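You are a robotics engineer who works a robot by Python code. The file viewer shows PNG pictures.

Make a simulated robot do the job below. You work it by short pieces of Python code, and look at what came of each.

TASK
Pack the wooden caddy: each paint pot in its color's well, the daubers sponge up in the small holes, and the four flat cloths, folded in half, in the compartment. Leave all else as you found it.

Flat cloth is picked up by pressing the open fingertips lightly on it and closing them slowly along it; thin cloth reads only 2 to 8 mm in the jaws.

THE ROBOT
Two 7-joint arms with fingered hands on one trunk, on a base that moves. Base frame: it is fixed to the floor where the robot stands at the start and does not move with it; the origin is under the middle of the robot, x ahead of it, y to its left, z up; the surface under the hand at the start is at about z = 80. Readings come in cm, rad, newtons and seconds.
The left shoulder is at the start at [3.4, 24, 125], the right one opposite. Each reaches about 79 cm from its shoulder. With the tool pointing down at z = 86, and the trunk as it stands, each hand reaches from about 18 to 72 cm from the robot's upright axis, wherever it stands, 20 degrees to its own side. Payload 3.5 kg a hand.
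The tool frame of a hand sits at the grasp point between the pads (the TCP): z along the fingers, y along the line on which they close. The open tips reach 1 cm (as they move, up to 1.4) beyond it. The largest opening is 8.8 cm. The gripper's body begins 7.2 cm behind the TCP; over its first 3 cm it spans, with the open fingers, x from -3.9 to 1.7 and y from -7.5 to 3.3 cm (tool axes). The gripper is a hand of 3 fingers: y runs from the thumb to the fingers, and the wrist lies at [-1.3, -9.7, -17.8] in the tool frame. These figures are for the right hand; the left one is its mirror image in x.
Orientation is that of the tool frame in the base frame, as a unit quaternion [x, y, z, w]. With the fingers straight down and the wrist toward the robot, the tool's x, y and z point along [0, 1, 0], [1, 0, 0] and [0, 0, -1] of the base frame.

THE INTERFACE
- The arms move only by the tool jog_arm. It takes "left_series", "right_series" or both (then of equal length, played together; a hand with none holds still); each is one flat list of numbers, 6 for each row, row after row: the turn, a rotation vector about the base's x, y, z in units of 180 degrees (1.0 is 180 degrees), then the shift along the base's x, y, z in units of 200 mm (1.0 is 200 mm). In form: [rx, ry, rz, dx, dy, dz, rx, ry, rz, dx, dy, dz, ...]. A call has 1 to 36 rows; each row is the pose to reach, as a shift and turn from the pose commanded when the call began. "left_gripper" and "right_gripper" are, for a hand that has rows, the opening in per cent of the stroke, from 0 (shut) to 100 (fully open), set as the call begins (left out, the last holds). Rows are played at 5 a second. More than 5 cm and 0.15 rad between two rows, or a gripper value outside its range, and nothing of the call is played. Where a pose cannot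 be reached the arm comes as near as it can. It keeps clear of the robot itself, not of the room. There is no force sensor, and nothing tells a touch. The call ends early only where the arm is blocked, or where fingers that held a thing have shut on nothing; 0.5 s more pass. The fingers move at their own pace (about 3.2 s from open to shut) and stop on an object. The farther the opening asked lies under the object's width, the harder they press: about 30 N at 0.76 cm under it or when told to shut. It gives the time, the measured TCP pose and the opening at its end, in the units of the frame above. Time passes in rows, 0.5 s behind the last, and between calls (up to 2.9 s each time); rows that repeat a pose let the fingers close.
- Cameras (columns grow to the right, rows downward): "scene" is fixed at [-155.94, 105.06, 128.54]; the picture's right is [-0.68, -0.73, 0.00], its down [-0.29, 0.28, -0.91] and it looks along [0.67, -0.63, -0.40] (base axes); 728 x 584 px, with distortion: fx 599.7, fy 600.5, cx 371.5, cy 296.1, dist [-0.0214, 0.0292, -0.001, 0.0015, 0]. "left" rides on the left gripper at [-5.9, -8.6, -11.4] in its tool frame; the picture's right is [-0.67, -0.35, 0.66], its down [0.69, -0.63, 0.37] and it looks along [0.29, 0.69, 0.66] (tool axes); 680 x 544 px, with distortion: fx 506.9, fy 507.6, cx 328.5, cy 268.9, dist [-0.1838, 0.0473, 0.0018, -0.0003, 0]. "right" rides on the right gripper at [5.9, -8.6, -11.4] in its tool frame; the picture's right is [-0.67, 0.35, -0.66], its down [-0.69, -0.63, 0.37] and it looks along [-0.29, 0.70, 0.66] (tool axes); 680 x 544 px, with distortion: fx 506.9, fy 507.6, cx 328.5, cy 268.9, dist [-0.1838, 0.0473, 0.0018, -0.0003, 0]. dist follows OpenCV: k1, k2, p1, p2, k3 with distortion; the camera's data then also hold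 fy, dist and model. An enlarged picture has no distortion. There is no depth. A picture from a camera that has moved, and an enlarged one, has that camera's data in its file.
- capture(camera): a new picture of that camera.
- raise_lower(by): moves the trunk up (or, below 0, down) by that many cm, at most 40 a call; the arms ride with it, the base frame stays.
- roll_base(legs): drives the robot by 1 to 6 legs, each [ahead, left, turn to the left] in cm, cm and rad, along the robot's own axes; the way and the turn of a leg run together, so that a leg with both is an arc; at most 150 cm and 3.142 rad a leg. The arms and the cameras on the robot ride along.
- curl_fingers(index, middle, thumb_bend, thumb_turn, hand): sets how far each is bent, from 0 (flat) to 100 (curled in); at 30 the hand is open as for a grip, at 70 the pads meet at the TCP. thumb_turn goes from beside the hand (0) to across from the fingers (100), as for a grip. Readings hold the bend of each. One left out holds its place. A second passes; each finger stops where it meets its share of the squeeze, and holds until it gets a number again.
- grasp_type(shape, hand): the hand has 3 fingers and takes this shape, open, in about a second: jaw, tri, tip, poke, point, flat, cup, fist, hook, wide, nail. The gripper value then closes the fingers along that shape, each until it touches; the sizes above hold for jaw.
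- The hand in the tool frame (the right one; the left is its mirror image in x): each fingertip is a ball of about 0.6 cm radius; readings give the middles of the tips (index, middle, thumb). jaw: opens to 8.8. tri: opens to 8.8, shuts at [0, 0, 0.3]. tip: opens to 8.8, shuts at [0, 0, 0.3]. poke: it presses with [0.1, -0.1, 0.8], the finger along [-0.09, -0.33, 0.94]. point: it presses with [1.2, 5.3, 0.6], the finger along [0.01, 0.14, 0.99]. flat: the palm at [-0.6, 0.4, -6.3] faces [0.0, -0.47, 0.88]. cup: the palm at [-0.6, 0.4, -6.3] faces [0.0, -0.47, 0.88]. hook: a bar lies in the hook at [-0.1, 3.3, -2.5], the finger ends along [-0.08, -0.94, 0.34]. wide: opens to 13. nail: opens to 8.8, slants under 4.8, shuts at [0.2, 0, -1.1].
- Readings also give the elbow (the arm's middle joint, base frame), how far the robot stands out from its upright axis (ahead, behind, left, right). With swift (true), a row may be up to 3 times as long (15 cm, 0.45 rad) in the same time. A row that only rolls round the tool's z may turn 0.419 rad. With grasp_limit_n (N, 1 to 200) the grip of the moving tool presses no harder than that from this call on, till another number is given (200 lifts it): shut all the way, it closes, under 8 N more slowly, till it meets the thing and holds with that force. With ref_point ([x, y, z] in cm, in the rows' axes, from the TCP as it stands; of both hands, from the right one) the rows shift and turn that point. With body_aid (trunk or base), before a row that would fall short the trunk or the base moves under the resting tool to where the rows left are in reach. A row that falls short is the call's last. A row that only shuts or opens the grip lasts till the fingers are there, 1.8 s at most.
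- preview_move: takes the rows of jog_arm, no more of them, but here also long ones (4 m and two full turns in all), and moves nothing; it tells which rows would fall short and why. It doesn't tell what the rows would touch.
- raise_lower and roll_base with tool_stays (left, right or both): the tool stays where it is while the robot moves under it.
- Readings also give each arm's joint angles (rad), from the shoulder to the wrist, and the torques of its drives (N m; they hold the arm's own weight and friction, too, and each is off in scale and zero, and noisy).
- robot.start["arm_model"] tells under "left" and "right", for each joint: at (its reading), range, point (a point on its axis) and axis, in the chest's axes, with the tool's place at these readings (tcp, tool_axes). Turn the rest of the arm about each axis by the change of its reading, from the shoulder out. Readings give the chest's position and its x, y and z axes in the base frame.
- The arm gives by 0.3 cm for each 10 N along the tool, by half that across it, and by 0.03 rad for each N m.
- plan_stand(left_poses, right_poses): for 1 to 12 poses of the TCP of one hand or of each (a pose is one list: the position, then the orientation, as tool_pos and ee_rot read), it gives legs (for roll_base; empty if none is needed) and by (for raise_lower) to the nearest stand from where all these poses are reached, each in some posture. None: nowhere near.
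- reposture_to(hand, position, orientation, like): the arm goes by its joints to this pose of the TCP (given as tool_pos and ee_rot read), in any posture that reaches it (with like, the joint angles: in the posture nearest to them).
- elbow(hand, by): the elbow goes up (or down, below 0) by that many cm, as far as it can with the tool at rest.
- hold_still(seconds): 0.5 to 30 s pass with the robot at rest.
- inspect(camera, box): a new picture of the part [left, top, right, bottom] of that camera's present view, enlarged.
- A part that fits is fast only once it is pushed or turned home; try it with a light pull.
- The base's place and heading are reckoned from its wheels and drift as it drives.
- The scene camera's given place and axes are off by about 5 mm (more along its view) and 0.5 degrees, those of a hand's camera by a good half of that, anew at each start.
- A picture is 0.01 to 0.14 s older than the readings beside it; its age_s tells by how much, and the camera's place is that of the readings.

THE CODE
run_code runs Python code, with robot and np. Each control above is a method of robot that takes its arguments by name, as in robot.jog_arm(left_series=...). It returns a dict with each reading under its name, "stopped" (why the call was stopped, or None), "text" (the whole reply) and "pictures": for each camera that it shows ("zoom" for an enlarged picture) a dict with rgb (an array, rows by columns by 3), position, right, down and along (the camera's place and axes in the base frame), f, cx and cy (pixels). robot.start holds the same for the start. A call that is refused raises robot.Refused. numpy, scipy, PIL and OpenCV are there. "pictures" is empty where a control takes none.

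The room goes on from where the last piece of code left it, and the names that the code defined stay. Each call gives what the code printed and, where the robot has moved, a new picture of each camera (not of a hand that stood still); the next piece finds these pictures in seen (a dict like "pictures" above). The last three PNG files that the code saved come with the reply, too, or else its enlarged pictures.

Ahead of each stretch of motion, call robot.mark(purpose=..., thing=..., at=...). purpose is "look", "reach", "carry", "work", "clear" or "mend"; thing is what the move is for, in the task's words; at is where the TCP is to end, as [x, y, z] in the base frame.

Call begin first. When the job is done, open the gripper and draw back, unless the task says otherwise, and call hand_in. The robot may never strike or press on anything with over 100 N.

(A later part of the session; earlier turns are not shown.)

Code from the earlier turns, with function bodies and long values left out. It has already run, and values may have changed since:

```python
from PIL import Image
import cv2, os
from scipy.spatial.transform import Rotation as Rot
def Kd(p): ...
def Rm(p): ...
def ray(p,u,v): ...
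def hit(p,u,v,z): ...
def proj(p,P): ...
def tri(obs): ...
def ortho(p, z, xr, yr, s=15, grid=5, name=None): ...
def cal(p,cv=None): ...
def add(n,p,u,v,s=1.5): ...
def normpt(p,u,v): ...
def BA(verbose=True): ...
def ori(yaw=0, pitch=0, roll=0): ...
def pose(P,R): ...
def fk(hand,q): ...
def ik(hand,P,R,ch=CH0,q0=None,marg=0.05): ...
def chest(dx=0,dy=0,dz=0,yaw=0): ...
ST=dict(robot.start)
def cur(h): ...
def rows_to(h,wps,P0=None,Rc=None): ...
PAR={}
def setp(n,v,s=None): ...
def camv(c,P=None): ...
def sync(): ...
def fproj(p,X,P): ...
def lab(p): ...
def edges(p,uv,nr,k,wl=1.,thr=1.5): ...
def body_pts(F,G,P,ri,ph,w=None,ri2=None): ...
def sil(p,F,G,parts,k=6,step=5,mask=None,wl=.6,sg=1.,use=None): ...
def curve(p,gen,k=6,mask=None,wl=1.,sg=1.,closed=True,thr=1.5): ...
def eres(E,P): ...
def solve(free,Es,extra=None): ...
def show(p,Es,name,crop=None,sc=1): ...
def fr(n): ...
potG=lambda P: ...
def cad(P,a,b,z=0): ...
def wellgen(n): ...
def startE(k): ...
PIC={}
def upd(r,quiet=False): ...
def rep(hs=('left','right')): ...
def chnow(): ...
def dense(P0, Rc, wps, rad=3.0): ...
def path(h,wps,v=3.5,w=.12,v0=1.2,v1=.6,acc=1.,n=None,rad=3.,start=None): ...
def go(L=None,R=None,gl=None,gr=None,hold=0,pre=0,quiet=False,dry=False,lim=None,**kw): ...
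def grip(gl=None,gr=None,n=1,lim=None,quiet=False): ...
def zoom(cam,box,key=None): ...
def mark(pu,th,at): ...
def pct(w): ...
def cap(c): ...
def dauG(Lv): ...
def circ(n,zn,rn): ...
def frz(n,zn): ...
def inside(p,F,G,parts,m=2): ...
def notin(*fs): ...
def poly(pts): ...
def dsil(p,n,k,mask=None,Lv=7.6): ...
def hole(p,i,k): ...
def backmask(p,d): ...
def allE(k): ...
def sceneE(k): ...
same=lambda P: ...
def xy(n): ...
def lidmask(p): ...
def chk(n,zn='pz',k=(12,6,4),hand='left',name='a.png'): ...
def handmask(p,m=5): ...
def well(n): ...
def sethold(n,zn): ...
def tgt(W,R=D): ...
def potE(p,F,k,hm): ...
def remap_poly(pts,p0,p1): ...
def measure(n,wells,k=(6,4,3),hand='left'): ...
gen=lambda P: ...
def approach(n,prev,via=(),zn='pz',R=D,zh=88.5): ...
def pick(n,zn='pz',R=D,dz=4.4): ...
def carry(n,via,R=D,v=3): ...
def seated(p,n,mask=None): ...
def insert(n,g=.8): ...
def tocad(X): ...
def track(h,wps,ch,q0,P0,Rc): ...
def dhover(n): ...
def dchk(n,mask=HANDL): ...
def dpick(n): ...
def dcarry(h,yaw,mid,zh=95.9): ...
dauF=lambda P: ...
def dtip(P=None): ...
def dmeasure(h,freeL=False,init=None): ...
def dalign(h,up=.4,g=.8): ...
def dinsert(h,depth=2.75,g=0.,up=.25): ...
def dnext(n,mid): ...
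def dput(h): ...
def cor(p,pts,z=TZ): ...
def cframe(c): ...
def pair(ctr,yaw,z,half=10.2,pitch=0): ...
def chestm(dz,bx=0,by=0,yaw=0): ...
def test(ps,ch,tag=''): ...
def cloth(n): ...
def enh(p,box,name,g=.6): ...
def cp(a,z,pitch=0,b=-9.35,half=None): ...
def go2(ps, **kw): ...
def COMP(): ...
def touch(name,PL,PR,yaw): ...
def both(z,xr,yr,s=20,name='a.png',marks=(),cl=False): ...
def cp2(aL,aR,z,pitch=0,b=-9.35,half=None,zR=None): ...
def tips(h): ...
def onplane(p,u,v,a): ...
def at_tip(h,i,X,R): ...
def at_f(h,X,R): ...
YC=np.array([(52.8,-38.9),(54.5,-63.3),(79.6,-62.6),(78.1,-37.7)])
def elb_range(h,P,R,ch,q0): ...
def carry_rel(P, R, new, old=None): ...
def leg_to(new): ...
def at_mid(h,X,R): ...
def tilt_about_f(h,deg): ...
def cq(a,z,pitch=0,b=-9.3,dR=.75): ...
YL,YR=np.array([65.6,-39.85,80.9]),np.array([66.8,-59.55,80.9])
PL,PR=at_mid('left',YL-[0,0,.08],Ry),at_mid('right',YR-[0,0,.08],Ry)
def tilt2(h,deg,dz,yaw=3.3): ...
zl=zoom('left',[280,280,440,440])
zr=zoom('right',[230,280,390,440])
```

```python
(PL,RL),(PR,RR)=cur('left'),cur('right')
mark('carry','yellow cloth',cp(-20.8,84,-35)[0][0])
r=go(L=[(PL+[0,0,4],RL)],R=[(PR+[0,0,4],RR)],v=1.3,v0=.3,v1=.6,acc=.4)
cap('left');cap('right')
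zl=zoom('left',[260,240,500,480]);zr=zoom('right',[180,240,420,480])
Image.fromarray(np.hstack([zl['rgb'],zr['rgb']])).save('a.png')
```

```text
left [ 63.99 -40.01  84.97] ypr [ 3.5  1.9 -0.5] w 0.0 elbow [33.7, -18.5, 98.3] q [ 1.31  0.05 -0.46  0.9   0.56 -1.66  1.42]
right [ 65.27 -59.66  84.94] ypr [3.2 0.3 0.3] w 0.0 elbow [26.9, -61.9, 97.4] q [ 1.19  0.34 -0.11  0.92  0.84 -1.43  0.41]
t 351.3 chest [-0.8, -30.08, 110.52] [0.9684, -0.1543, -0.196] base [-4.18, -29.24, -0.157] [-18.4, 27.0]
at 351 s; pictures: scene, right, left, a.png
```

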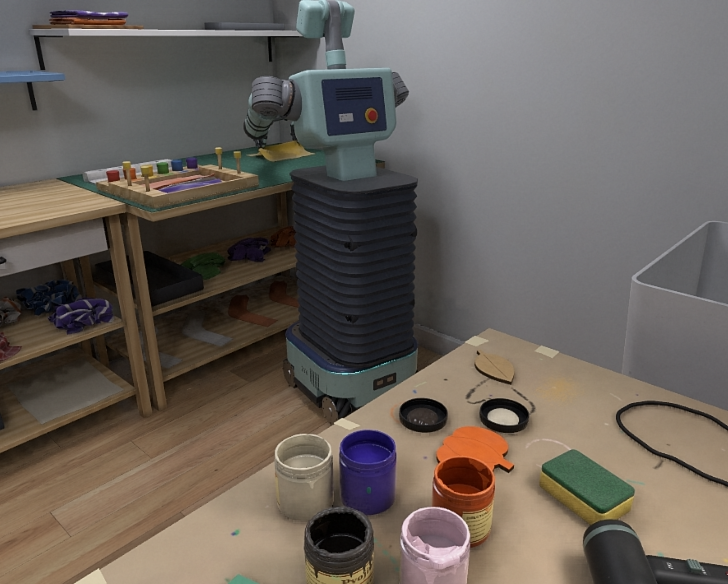

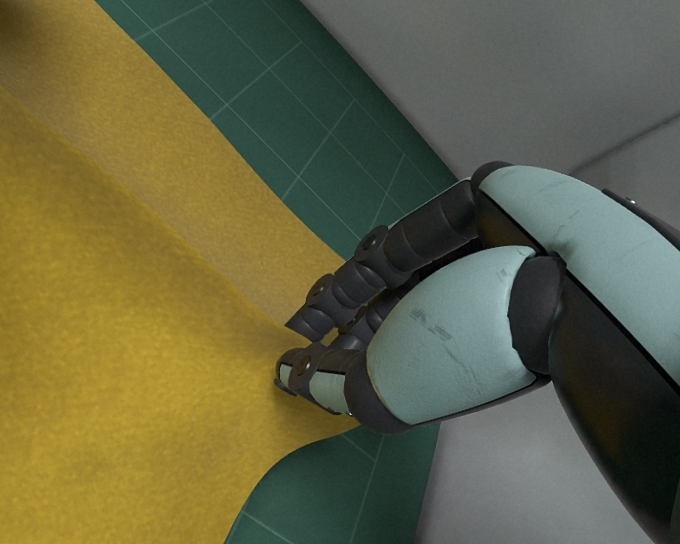

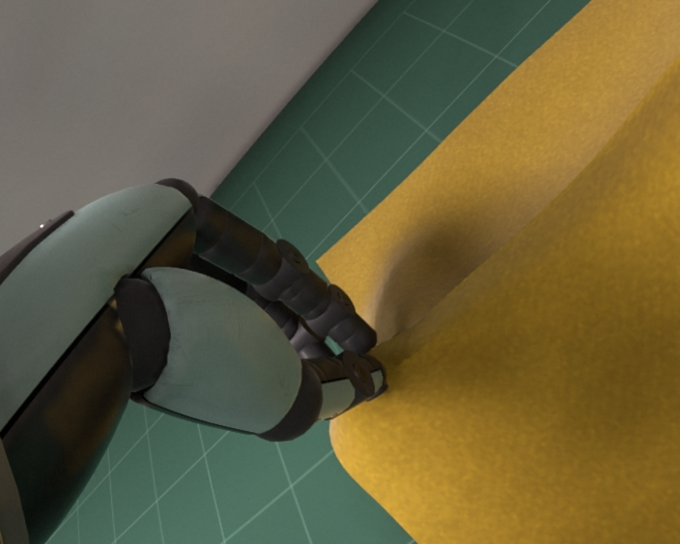

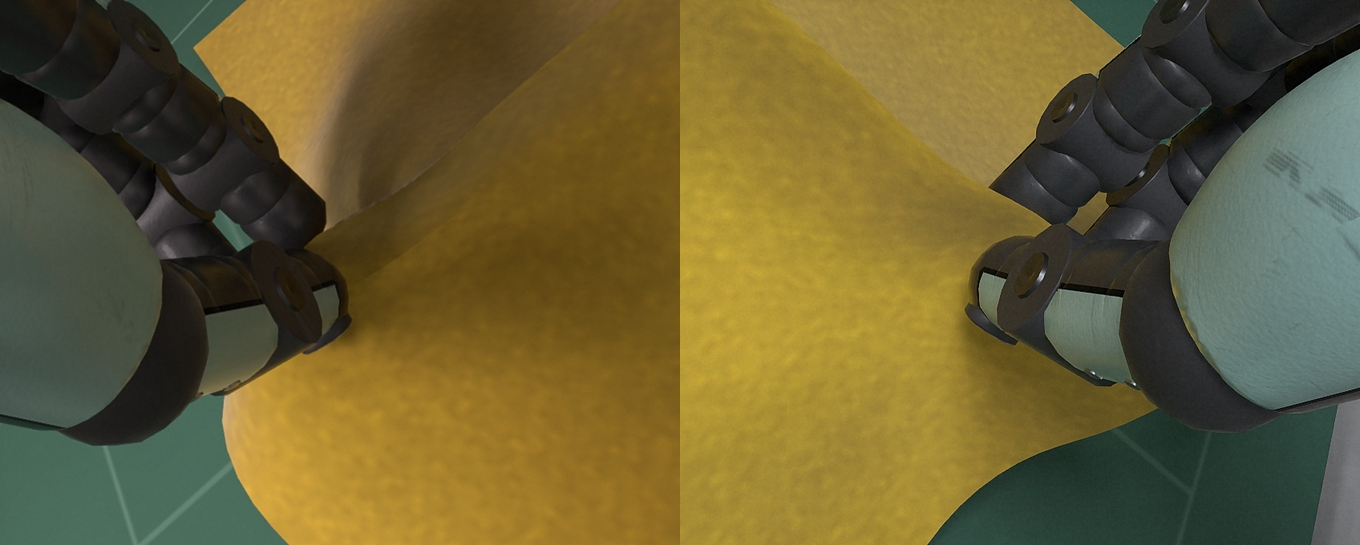

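```python
(PL,RL),(PR,RR)=cur('left'),cur('right')
mark('carry','yellow cloth',cp(-20.8,84,-35)[0][0])
r=go(L=[(PL+[-1,-.03,4],RL,2.),(PL+[-6,-.4,8],RL)],R=[(PR+[-1,.03,4],RR,2.),(PR+[-6,-.25,8],RR)],v=1.8,v0=.5,acc=.4)
upd(robot.raise_lower(by=14))
cap('left');cap('right');cap('scene')
z=zoom('scene',[210,60,350,180]);Image.fromarray(z['rgb']).save('c.png')
```

```text
left [ 57.98 -40.39  92.97] ypr [ 3.4  1.9 -0.4] w 0.0 elbow [33.3, -18.1, 97.4] q [ 1.27  0.05 -0.42  1.3   0.78 -2.18  1.65]
right [ 59.28 -59.92  92.87] ypr [3.2 0.5 0.3] w 0.0 elbow [25.1, -63.6, 95.21] q [ 1.09  0.37 -0.    1.38  1.02 -1.93  0.68]
t 353.4 chest [-0.86, -30.08, 110.54] [0.9685, -0.1543, -0.1953] base [-4.18, -29.24, -0.157] [-18.4, 27.0]
left [ 58.08 -40.38 106.78] ypr [ 3.4  2.2 -0.1] w 0.0 elbow [26.3, -23.0, 113.7] q [ 1.19 -0.23  0.01  1.    0.19 -1.83  1.21]
right [ 59.34 -59.99 106.73] ypr [ 3.2  0.6 -0. ] w 0.0 elbow [22.6, -62.4, 113.6] q [ 1.08  0.35 -0.08  1.08  0.94 -1.68  0.52]
t 355.8 chest [-5.19, -29.43, 124.94] [0.9863, -0.1573, -0.0501] base [-4.18, -29.24, -0.157] [-32.4, 13.0]
at 357 s; pictures: scene, right, left, c.png
```

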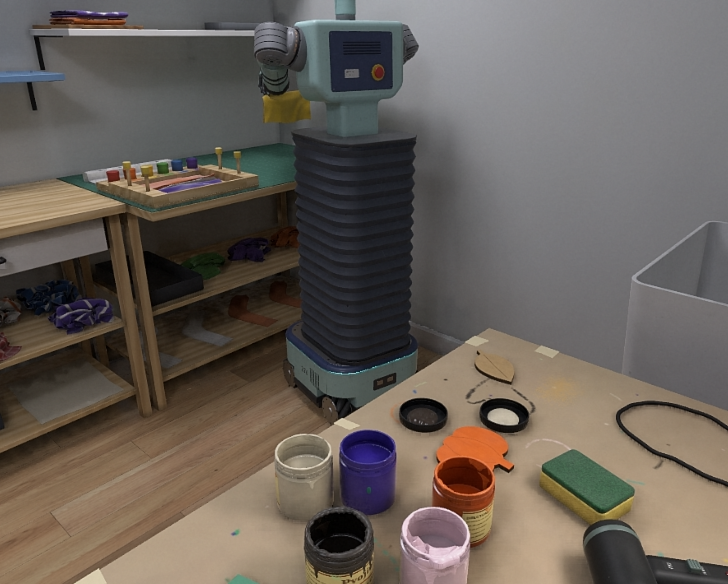

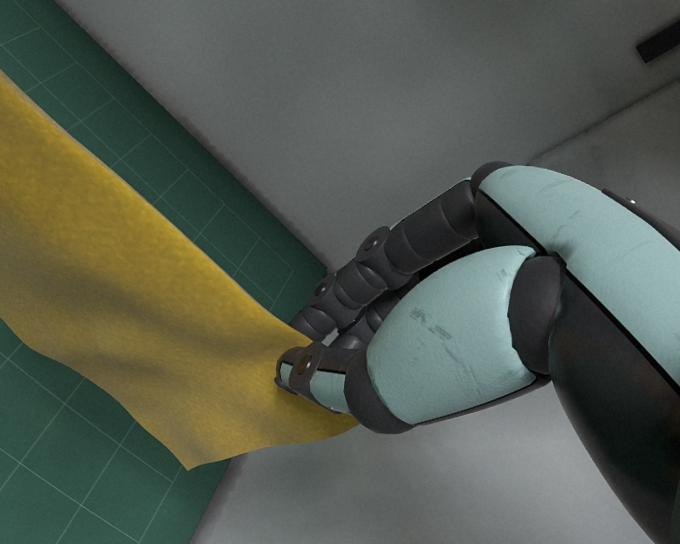

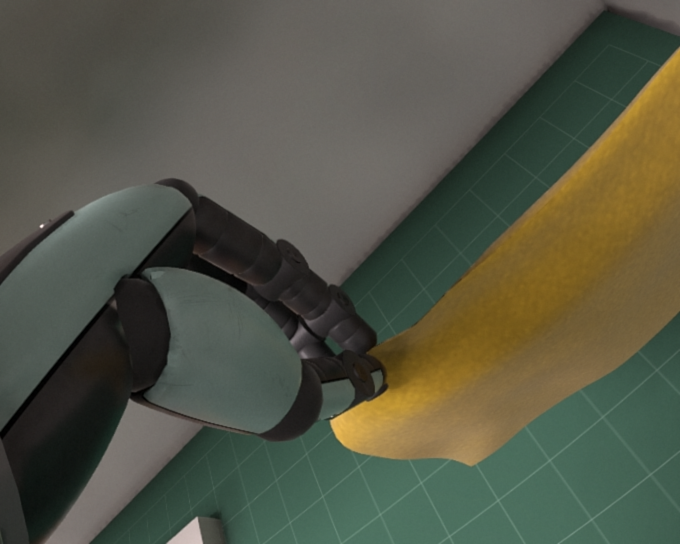

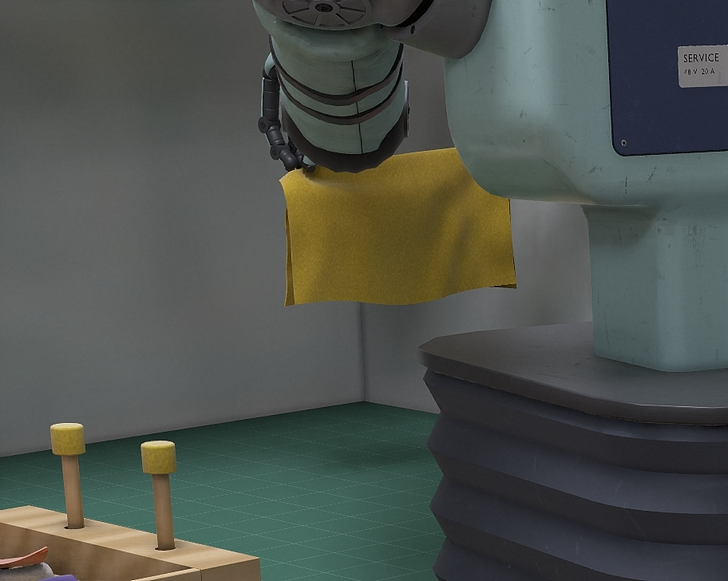

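```python
SN=(-15,-4.5,0.)
mark('carry','yellow cloth',cp(-20.3,84.4,-30)[0][0])
upd(robot.roll_base(legs=[leg_to(SN)]))
cap('left');cap('right');cap('scene')
z=zoom('scene',[130,70,290,220]);Image.fromarray(z['rgb']).save('c.png')
HALF=9.76;b=-9.35
way=[(cp(-24,106,-4,b),4.),(cp(-35.3,100,-12,b),2.),(cp(-35.3,94.4,-14,b),1.5),(cp(-31.5,92.4,-17,b),2.),(cp(-27.5,89.4,-22,b),2.),(cp(-23.7,86.5,-27,b),2.),(cp(-20.8,84.7,-30,b),0)]
go2(way,v=2,dry=True)
```

```text
left [ 47.89  -5.21 106.96] ypr [12.9  1.9 -0.4] w 0.0 elbow [14.4, 7.6, 114.0] q [ 1.2  -0.19 -0.07  1.    0.29 -1.86  1.27]
right [ 52.39 -24.24 106.9 ] ypr [12.7  0.6  0. ] w 0.0 elbow [16.7, -32.7, 113.7] q [ 1.08  0.34 -0.08  1.08  0.94 -1.68  0.52]
t 359.9 chest [-16.3, -4.73, 125.0] [0.9988, 0.007, -0.0489] base [-15.13, -4.58, 0.01] [-32.5, 12.9]
36 rows; every row is in reach
left fingertips at the last pose, as now bent (base frame): [[30.8, 20.9, 83.9], [30.6, 22.3, 84.2], [29.8, 21.2, 84.7]]
right fingertips at the last pose, as now bent (base frame): [[32.0, 2.4, 84.1], [32.0, 1.0, 84.2], [31.1, 2.0, 84.8]]
at 361 s; pictures: scene, right, left, c.png
```

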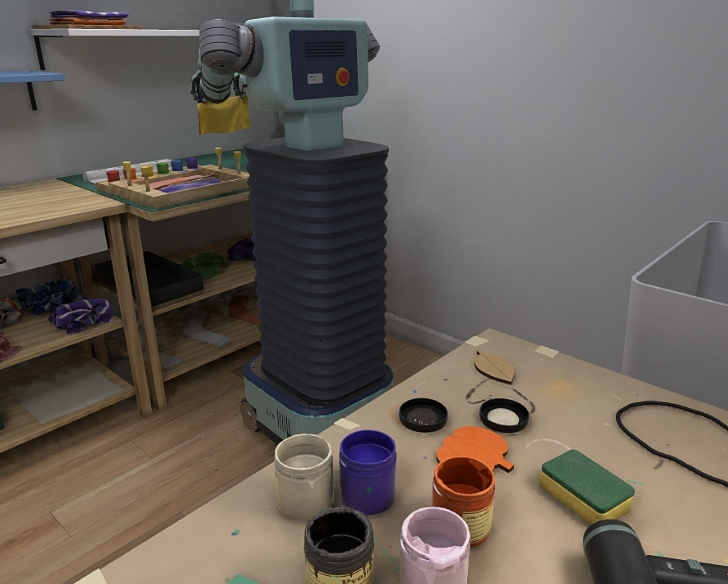

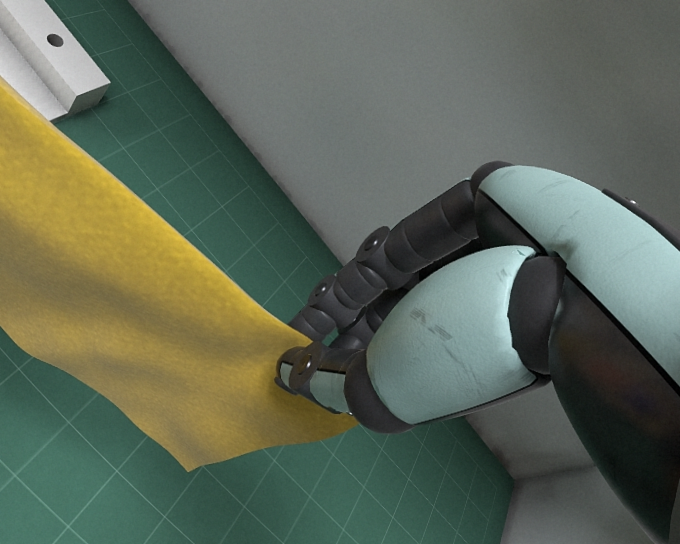

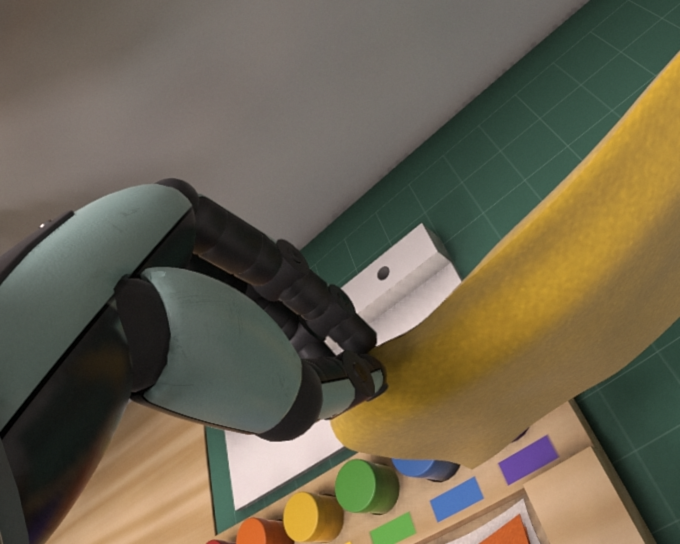

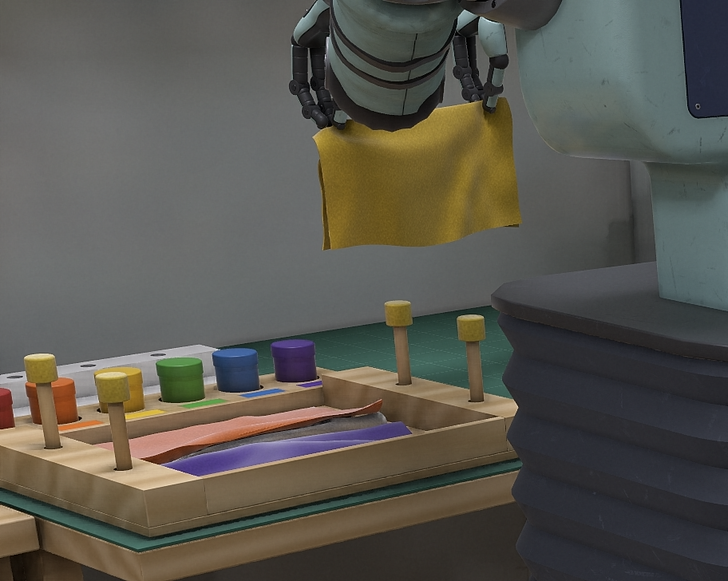

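```python
wells=[cad(PAR,0,-6.25*i)[:2] for i in range(-1,5)]
im=ortho(cal(PIC['left']),82.77,(40,60),(-10,30),s=25)
for m in [COMP()]:
    q=np.stack([(30-m[:,1])*25,(60-m[:,0])*25],1).round().astype(np.int32);cv2.polylines(im,[q],True,(255,255,255),1)
Image.fromarray(im).save('b.png')
mark('carry','yellow cloth',cp(-20.3,84.4,-30)[0][0])
r=go2([(cp(-20,106.5,-3,b),6.),(cp(-35.3,99,-12,b),0)],v=2.4,v0=.4,v1=.5,acc=.4)
cap('left');cap('right');cap('scene')
z=zoom('scene',[130,100,290,230]);Image.fromarray(z['rgb']).save('c.png')
```

```text
25 rows; left hand would fall short: row 25 (row 25: joint 4, 6 at its end (1 is at the shoulder); short by 0.7 cm and 0.0 rad; another posture of the arm reaches the last pose; with body_aid the robot looks for a place from which the rows are in reach)
left fingertips at the last pose, as now bent (base frame): [[16.6, 19.9, 98.4], [16.2, 21.3, 98.7], [15.3, 20.1, 98.9]]
right fingertips at the last pose, as now bent (base frame): [[17.7, 1.4, 98.5], [17.6, 0.0, 98.6], [16.6, 1.0, 98.9]]
at 361 s; pictures: scene, b.png, c.png
```

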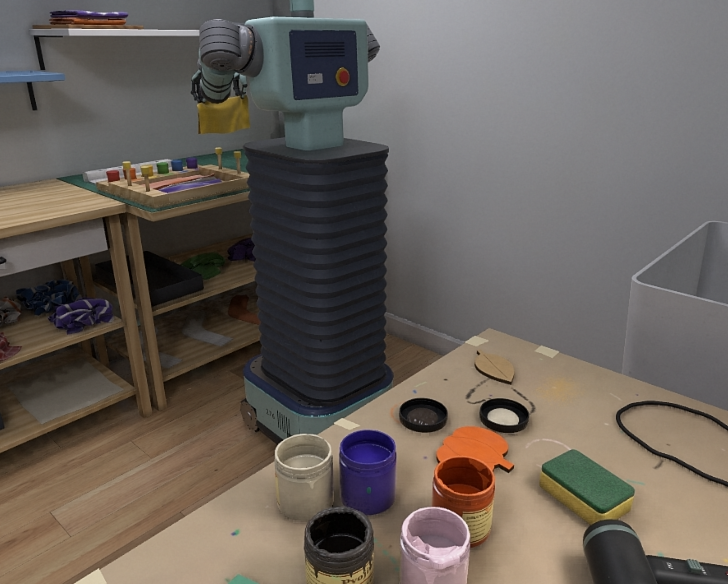

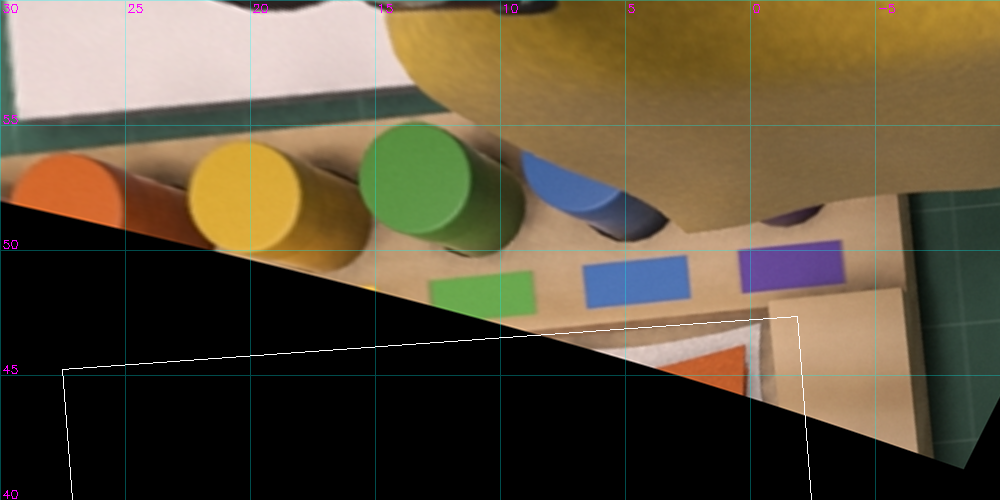

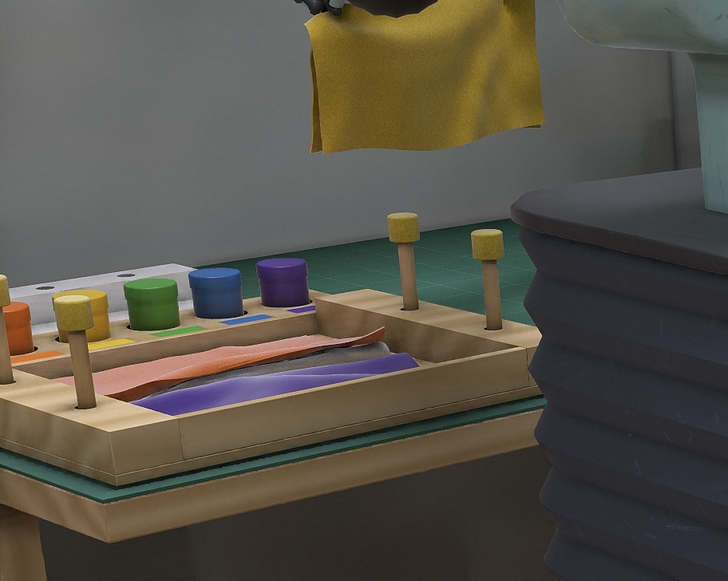

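```python
zz=zoom('scene',[225,85,260,110]);im=zz['rgb'].copy()
for t in tips('right'):
    u=proj(cal(zz),np.array([t]))[0];cv2.circle(im,(int(u[0]),int(u[1])),6,(255,0,0),2)
zl=zoom('left',[440,400,620,544]);im2=zl['rgb'].copy()
for a_,b_,z_ in[(-5.35,-24.1,83.95),(-5.35,-24.1,82.77),(-5.35,-24.1,80.95)]:
    X=cad(PAR,a_,b_);X[2]=z_;u=proj(cal(zl),np.array([X]))[0];cv2.circle(im2,(int(u[0]),int(u[1])),5,(255,0,0),2)
Image.fromarray(im).save('a.png');Image.fromarray(im2).save('b.png')
for z_,p_,a_ in[(97,-15,-35),(96,-14,-35),(97,-12,-34.5)]:
    go2([(cp(-20,106.,-4,b),6.),(cp(a_,z_,p_,b),0)],v=2.4,v0=.4,v1=.5,acc=.4,dry=True)
```

```text
25 rows; every row is in reach
left fingertips at the last pose, as now bent (base frame): [[16.8, 19.9, 96.4], [16.5, 21.3, 96.6], [15.6, 20.1, 96.9]]
right fingertips at the last pose, as now bent (base frame): [[18.0, 1.4, 96.5], [17.9, 0.0, 96.6], [16.9, 1.0, 96.9]]
25 rows; every row is in reach
left fingertips at the last pose, as now bent (base frame): [[16.8, 19.9, 95.4], [16.5, 21.3, 95.6], [15.6, 20.1, 95.9]]
right fingertips at the last pose, as now bent (base frame): [[18.0, 1.4, 95.5], [17.9, 0.0, 95.6], [16.9, 1.0, 95.9]]
25 rows; every row is in reach
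left fingertips at the last pose, as now bent (base frame): [[17.4, 20.0, 96.4], [17.0, 21.3, 96.7], [16.1, 20.2, 96.9]]
right fingertips at the last pose, as now bent (base frame): [[18.5, 1.4, 96.5], [18.4, 0.0, 96.6], [17.4, 1.0, 96.9]]
at 361 s; pictures: scene, a.png, b.png
```

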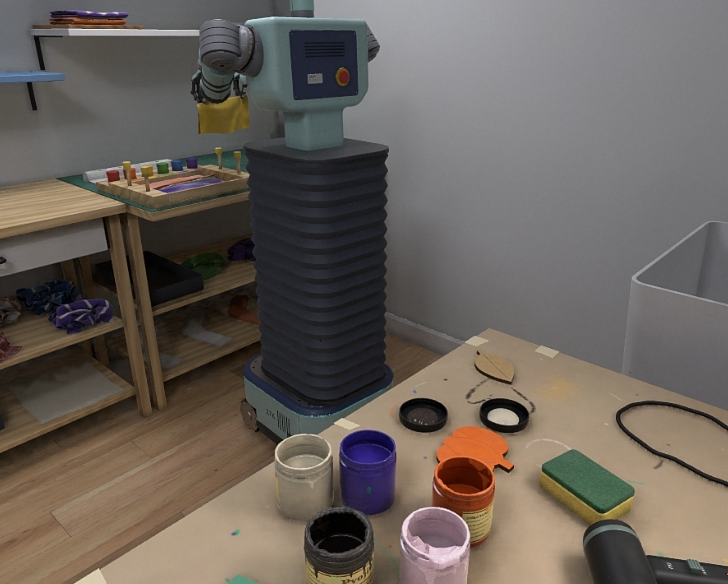

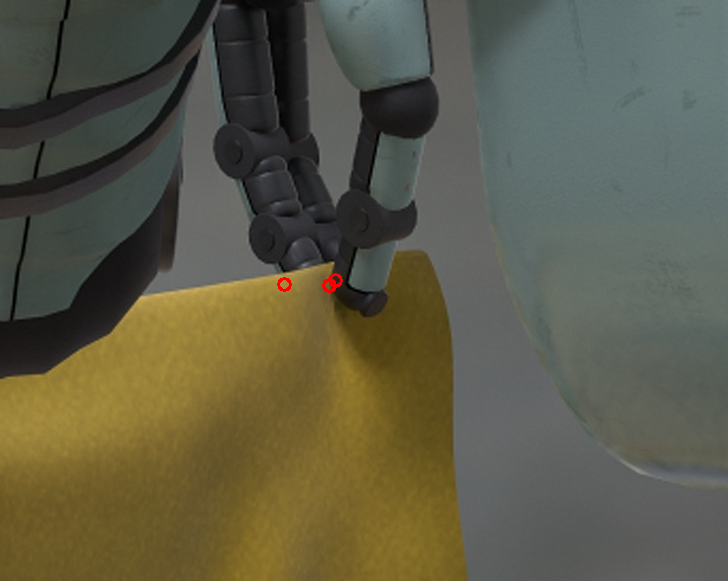

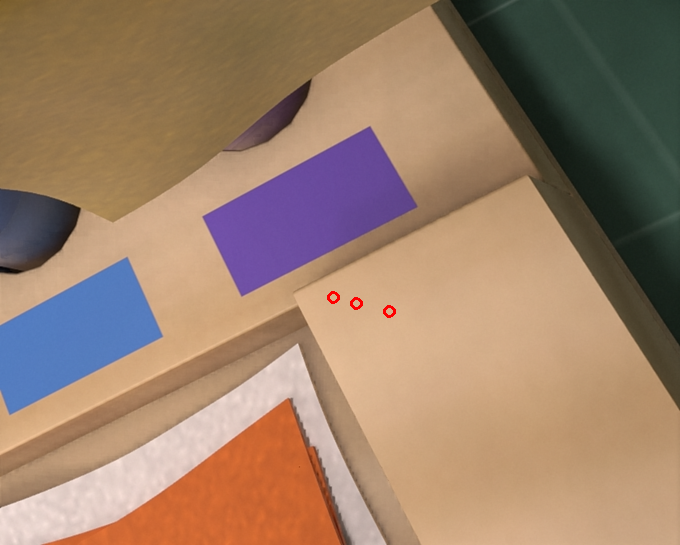

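```python
PAR0=dict(PAR);PAR['c.x']+=.35;PAR['c.y']+=.65
mark('carry','yellow cloth',cp(-20.3,84.4,-30)[0][0])
r=go2([(cp(-20,106.,-4,b),6.),(cp(-35.2,97.2,-15,b),0)],v=2.4,v0=.4,v1=.5,acc=.4)
cap('left');cap('right');cap('scene')
z=zoom('scene',[130,100,290,230]);Image.fromarray(z['rgb']).save('c.png')
```

```text
left [16.16 21.14 97.19] ypr [  4.2 -15.   -0. ] w 0.0 elbow [-6.8, 39.8, 103.4] q [ 0.15  0.77 -0.2   2.46  1.55 -2.4   1.72]
right [17.58  1.45 97.17] ypr [  4.1 -14.9  -0. ] w 0.0 elbow [15.1, -28.1, 110.1] q [ 1.05  0.24 -1.14  1.95  1.58 -2.4   2.47]
t 367.6 chest [-16.45, -4.61, 125.03] [0.9988, 0.0068, -0.0475] base [-15.13, -4.6, 0.01] [-32.5, 12.9]
at 368 s; pictures: scene, right, left, c.png
```

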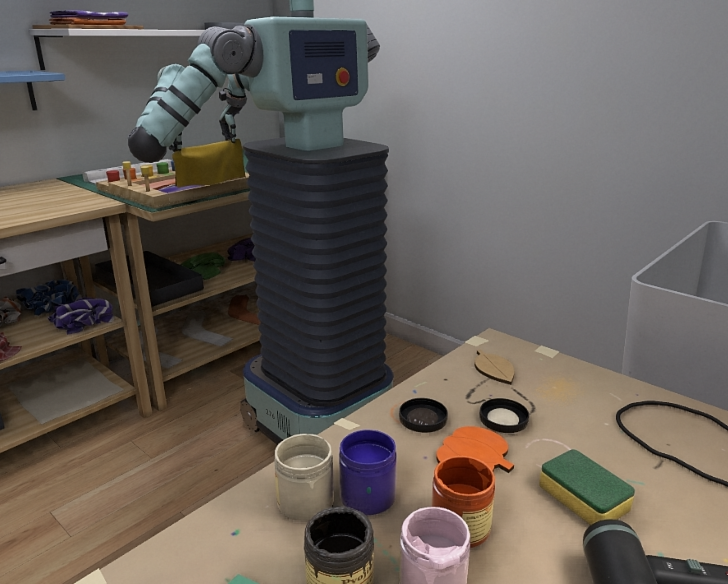

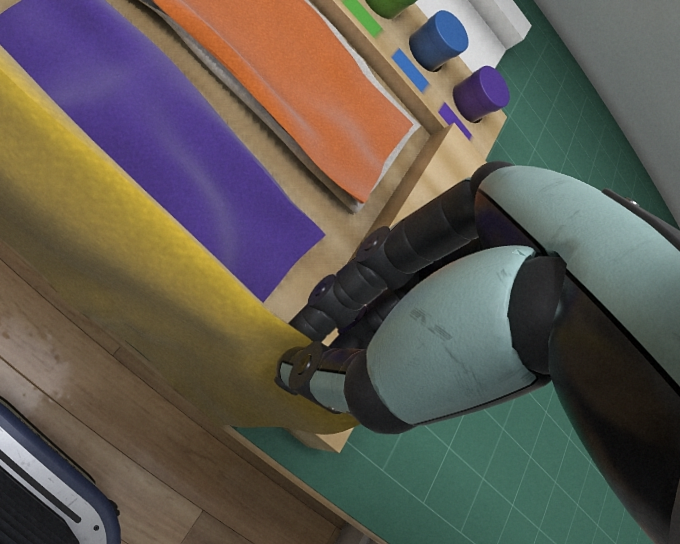

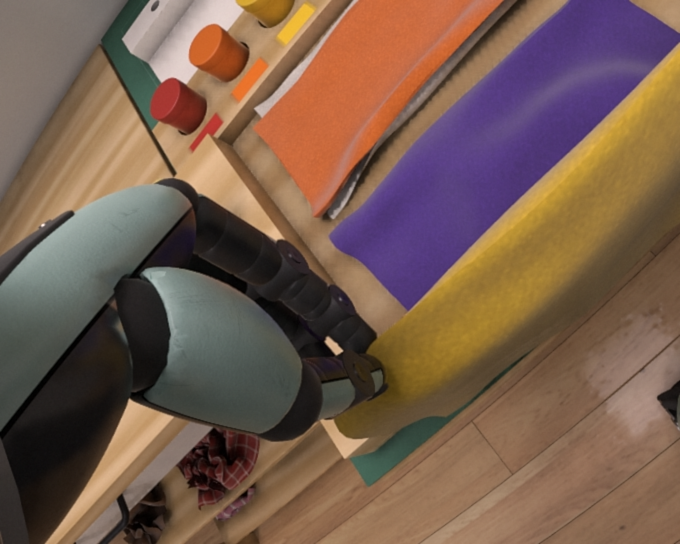

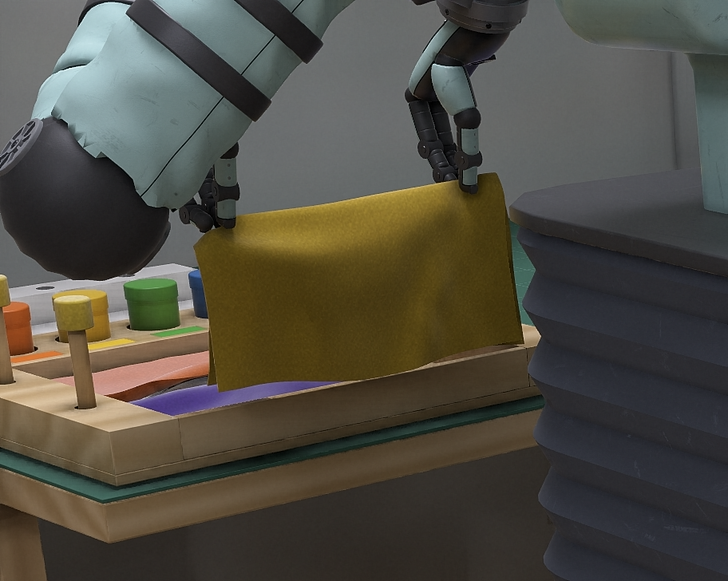

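```python
way=[(cp(-35.2,94.3,-15,b),1.5),(cp(-31.5,92.3,-18,b),2.),(cp(-27.5,89.4,-22,b),2.),(cp(-23.7,86.5,-27,b),2.),(cp(-21.0,84.8,-30,b),0)]
mark('carry','yellow cloth',way[-1][0][0][0])
r=go2(way,v=1.5,v0=.5,v1=.4,acc=.45)
cap('left');cap('right');cap('scene')
both(82,(12,45),(-6,30),s=18,name='b.png',marks=[COMP()],cl=True)
z=zoom('scene',[130,130,270,230]);Image.fromarray(z['rgb']).save('c.png')
```

```text
left [30.37 21.91 84.8 ] ypr [  4.1 -30.   -0.1] w 0.0 elbow [3.3, 31.9, 102.2] q [ 0.49  0.51 -0.3   1.5   1.24 -2.02  1.11]
right [31.75  2.65 84.77] ypr [  4.4 -29.8  -0. ] w 0.0 elbow [13.9, -20.5, 110.2] q [ 1.09 -0.02 -0.98  0.84  1.26 -1.65  1.39]
t 372.9 chest [-16.32, -4.6, 125.03] [0.9988, 0.0068, -0.0486] base [-15.13, -4.6, 0.01] [-32.5, 12.9]
at 373 s; pictures: scene, right, left, b.png, c.png
```

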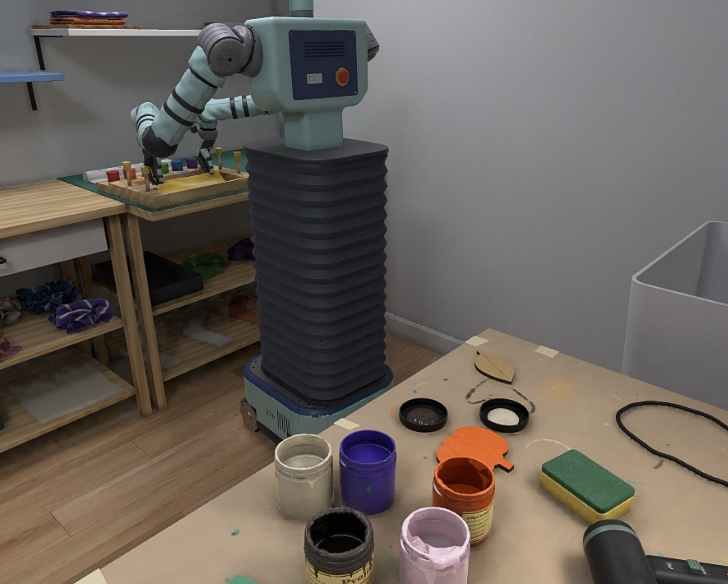

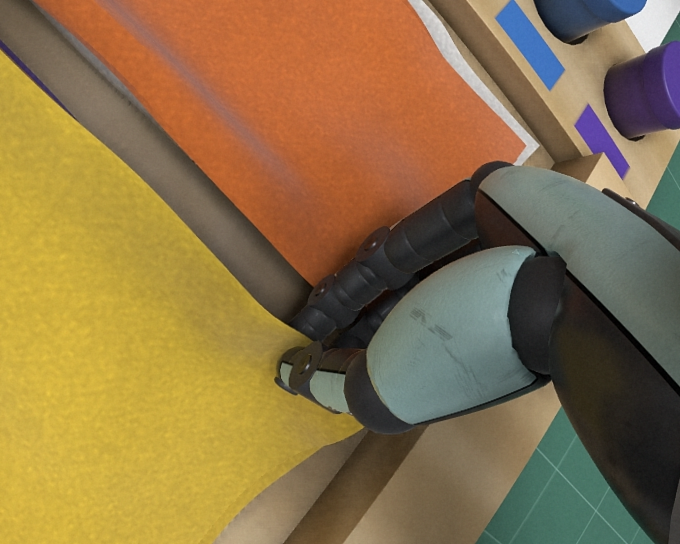

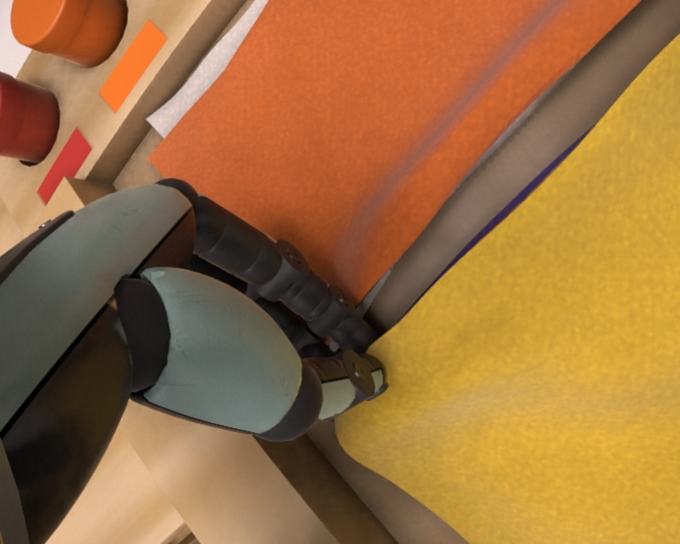

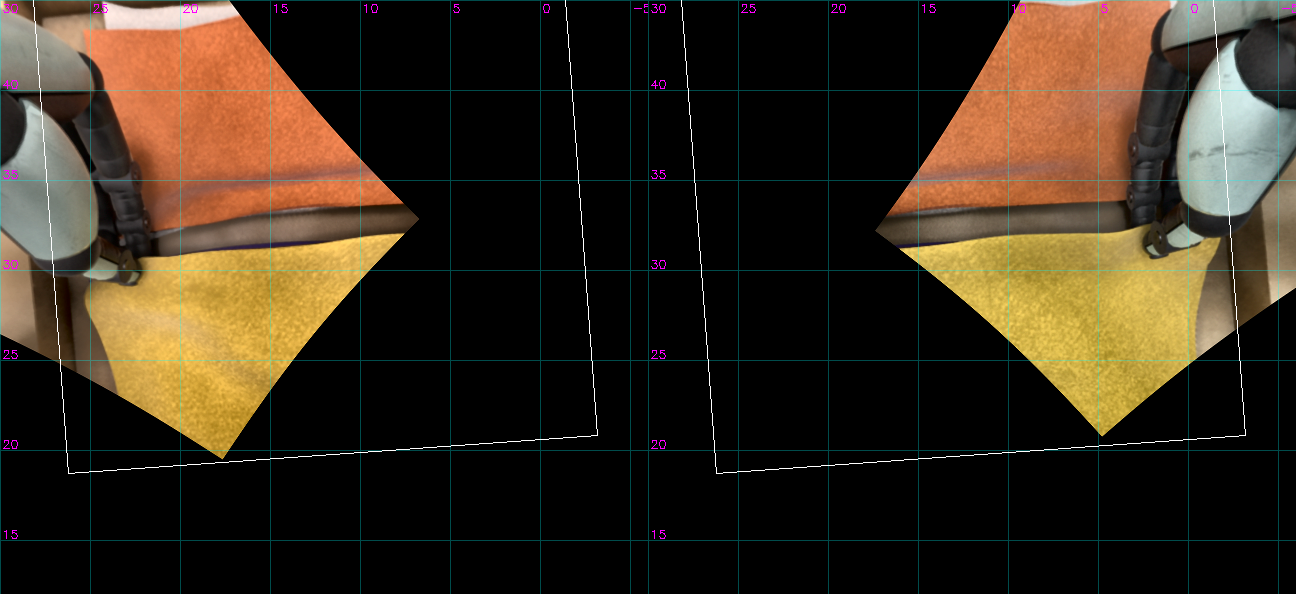

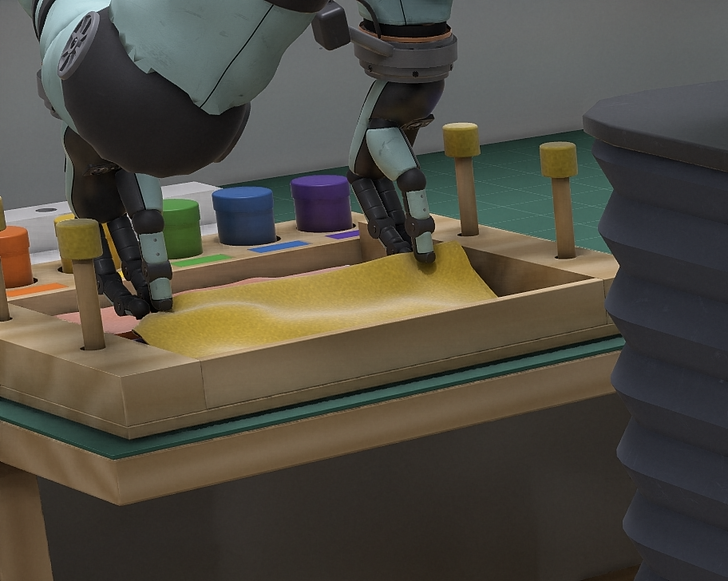

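```python
T=cp(-20.2,84.15,-30,b)
mark('carry','yellow cloth',T[0][0])
go2([(T,0)],v=.8,v0=.4,v1=.3,quiet=True)
T2=cp(-28,100,-12,b)
mark('clear','yellow cloth',T2[0][0])
go2([(cp(-20.0,84.5,-29,b),0)],gl=pct(2.8),gr=pct(2.8),n=4,quiet=True)
go2([(cp(-18.7,86.5,-26,b),1.),(cp(-19,91,-18,b),3.),(T2,0)],v=2.5,v0=.5)
cap('right');cap('left');cap('scene')
both(82,(14,50),(-6,30),s=18,name='b.png',marks=[COMP()],cl=True)
z=zoom('scene',[130,130,270,230]);Image.fromarray(z['rgb']).save('c.png')
```

```text
left [ 23.34  21.55 100.01] ypr [  4.2 -11.9  -0.2] w 2.98 elbow [-1.1, 38.4, 104.3] q [ 0.35  0.73 -0.18  2.27  1.57 -2.4   1.65]
right [ 24.74   2.06 100.  ] ypr [  3.9 -11.8  -0. ] w 2.78 elbow [18.0, -28.3, 116.2] q [ 1.25  0.31 -1.16  1.78  1.52 -2.11  2.23]
t 377.4 chest [-16.4, -4.6, 125.01] [0.9988, 0.0068, -0.048] base [-15.13, -4.6, 0.01] [-32.5, 12.9]
at 377 s; pictures: scene, right, left, b.png, c.png
```

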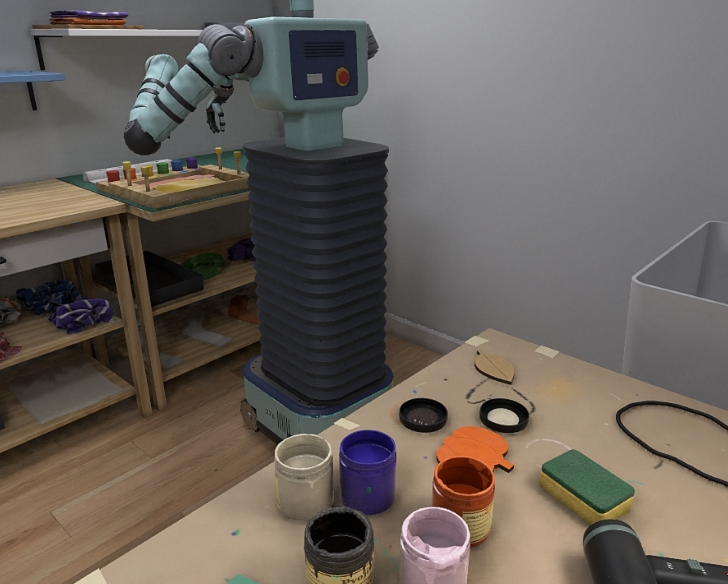

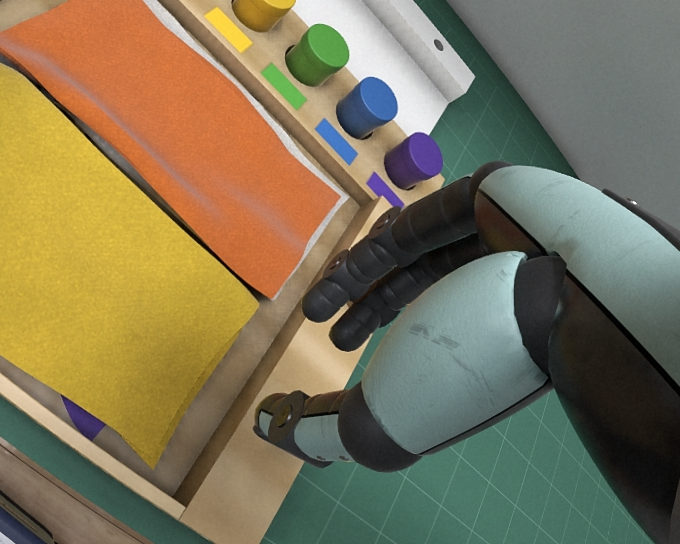

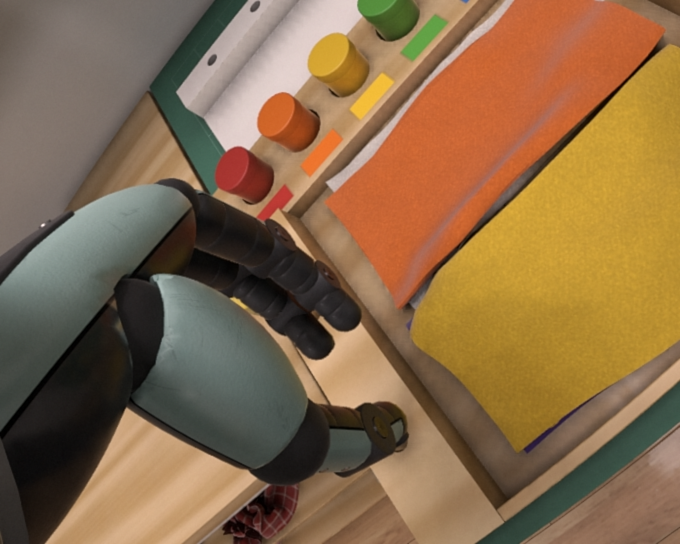

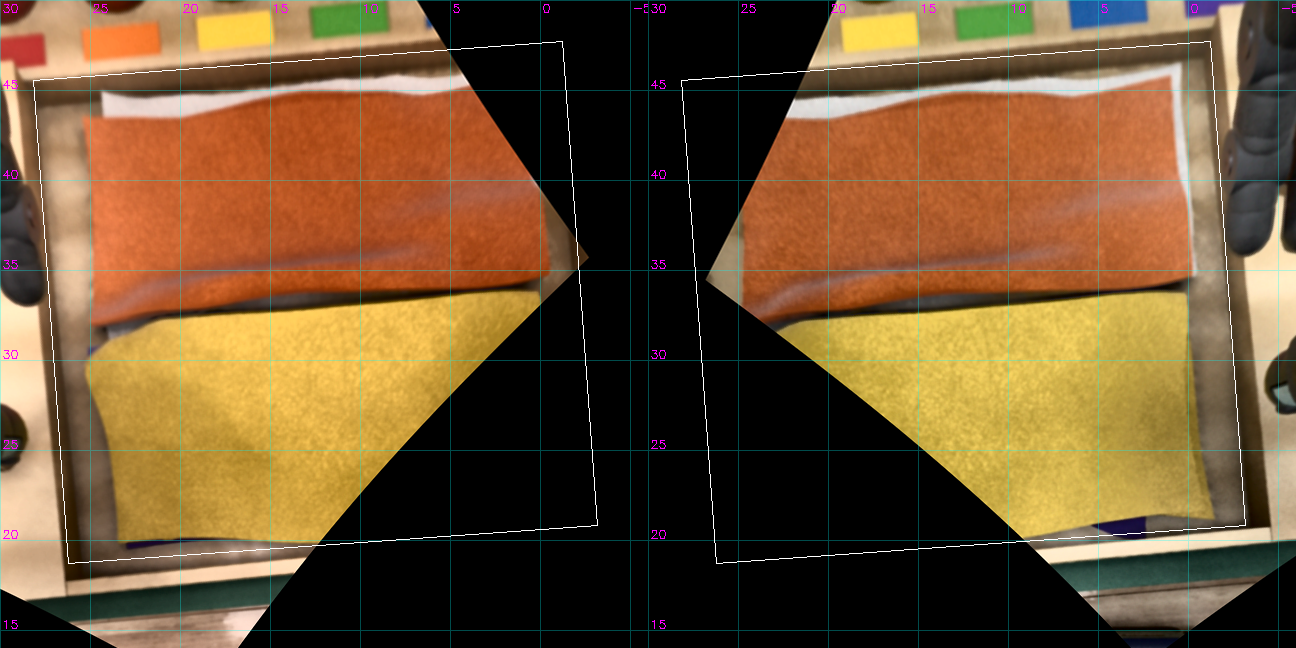

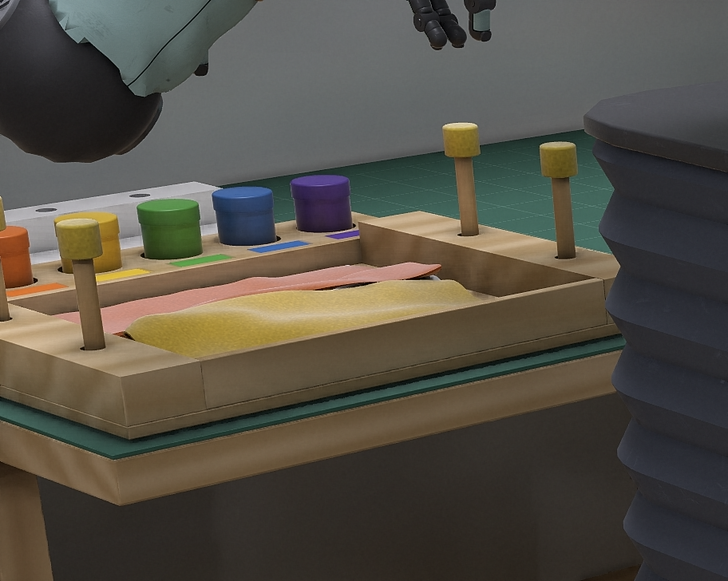

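```python
a=zoom('right',[30,330,230,500]);b_=zoom('left',[420,330,640,490])
Image.fromarray(np.hstack([a['rgb'],b_['rgb']])).save('a.png')
z=zoom('scene',[85,135,265,225]);Image.fromarray(z['rgb']).save('b.png')
a=zoom('right',[200,0,480,230]);b_=zoom('left',[190,0,470,230])
Image.fromarray(np.hstack([b_['rgb'],a['rgb']])).save('c.png')
```

```text
at 377 s; pictures: a.png, b.png, c.png
```

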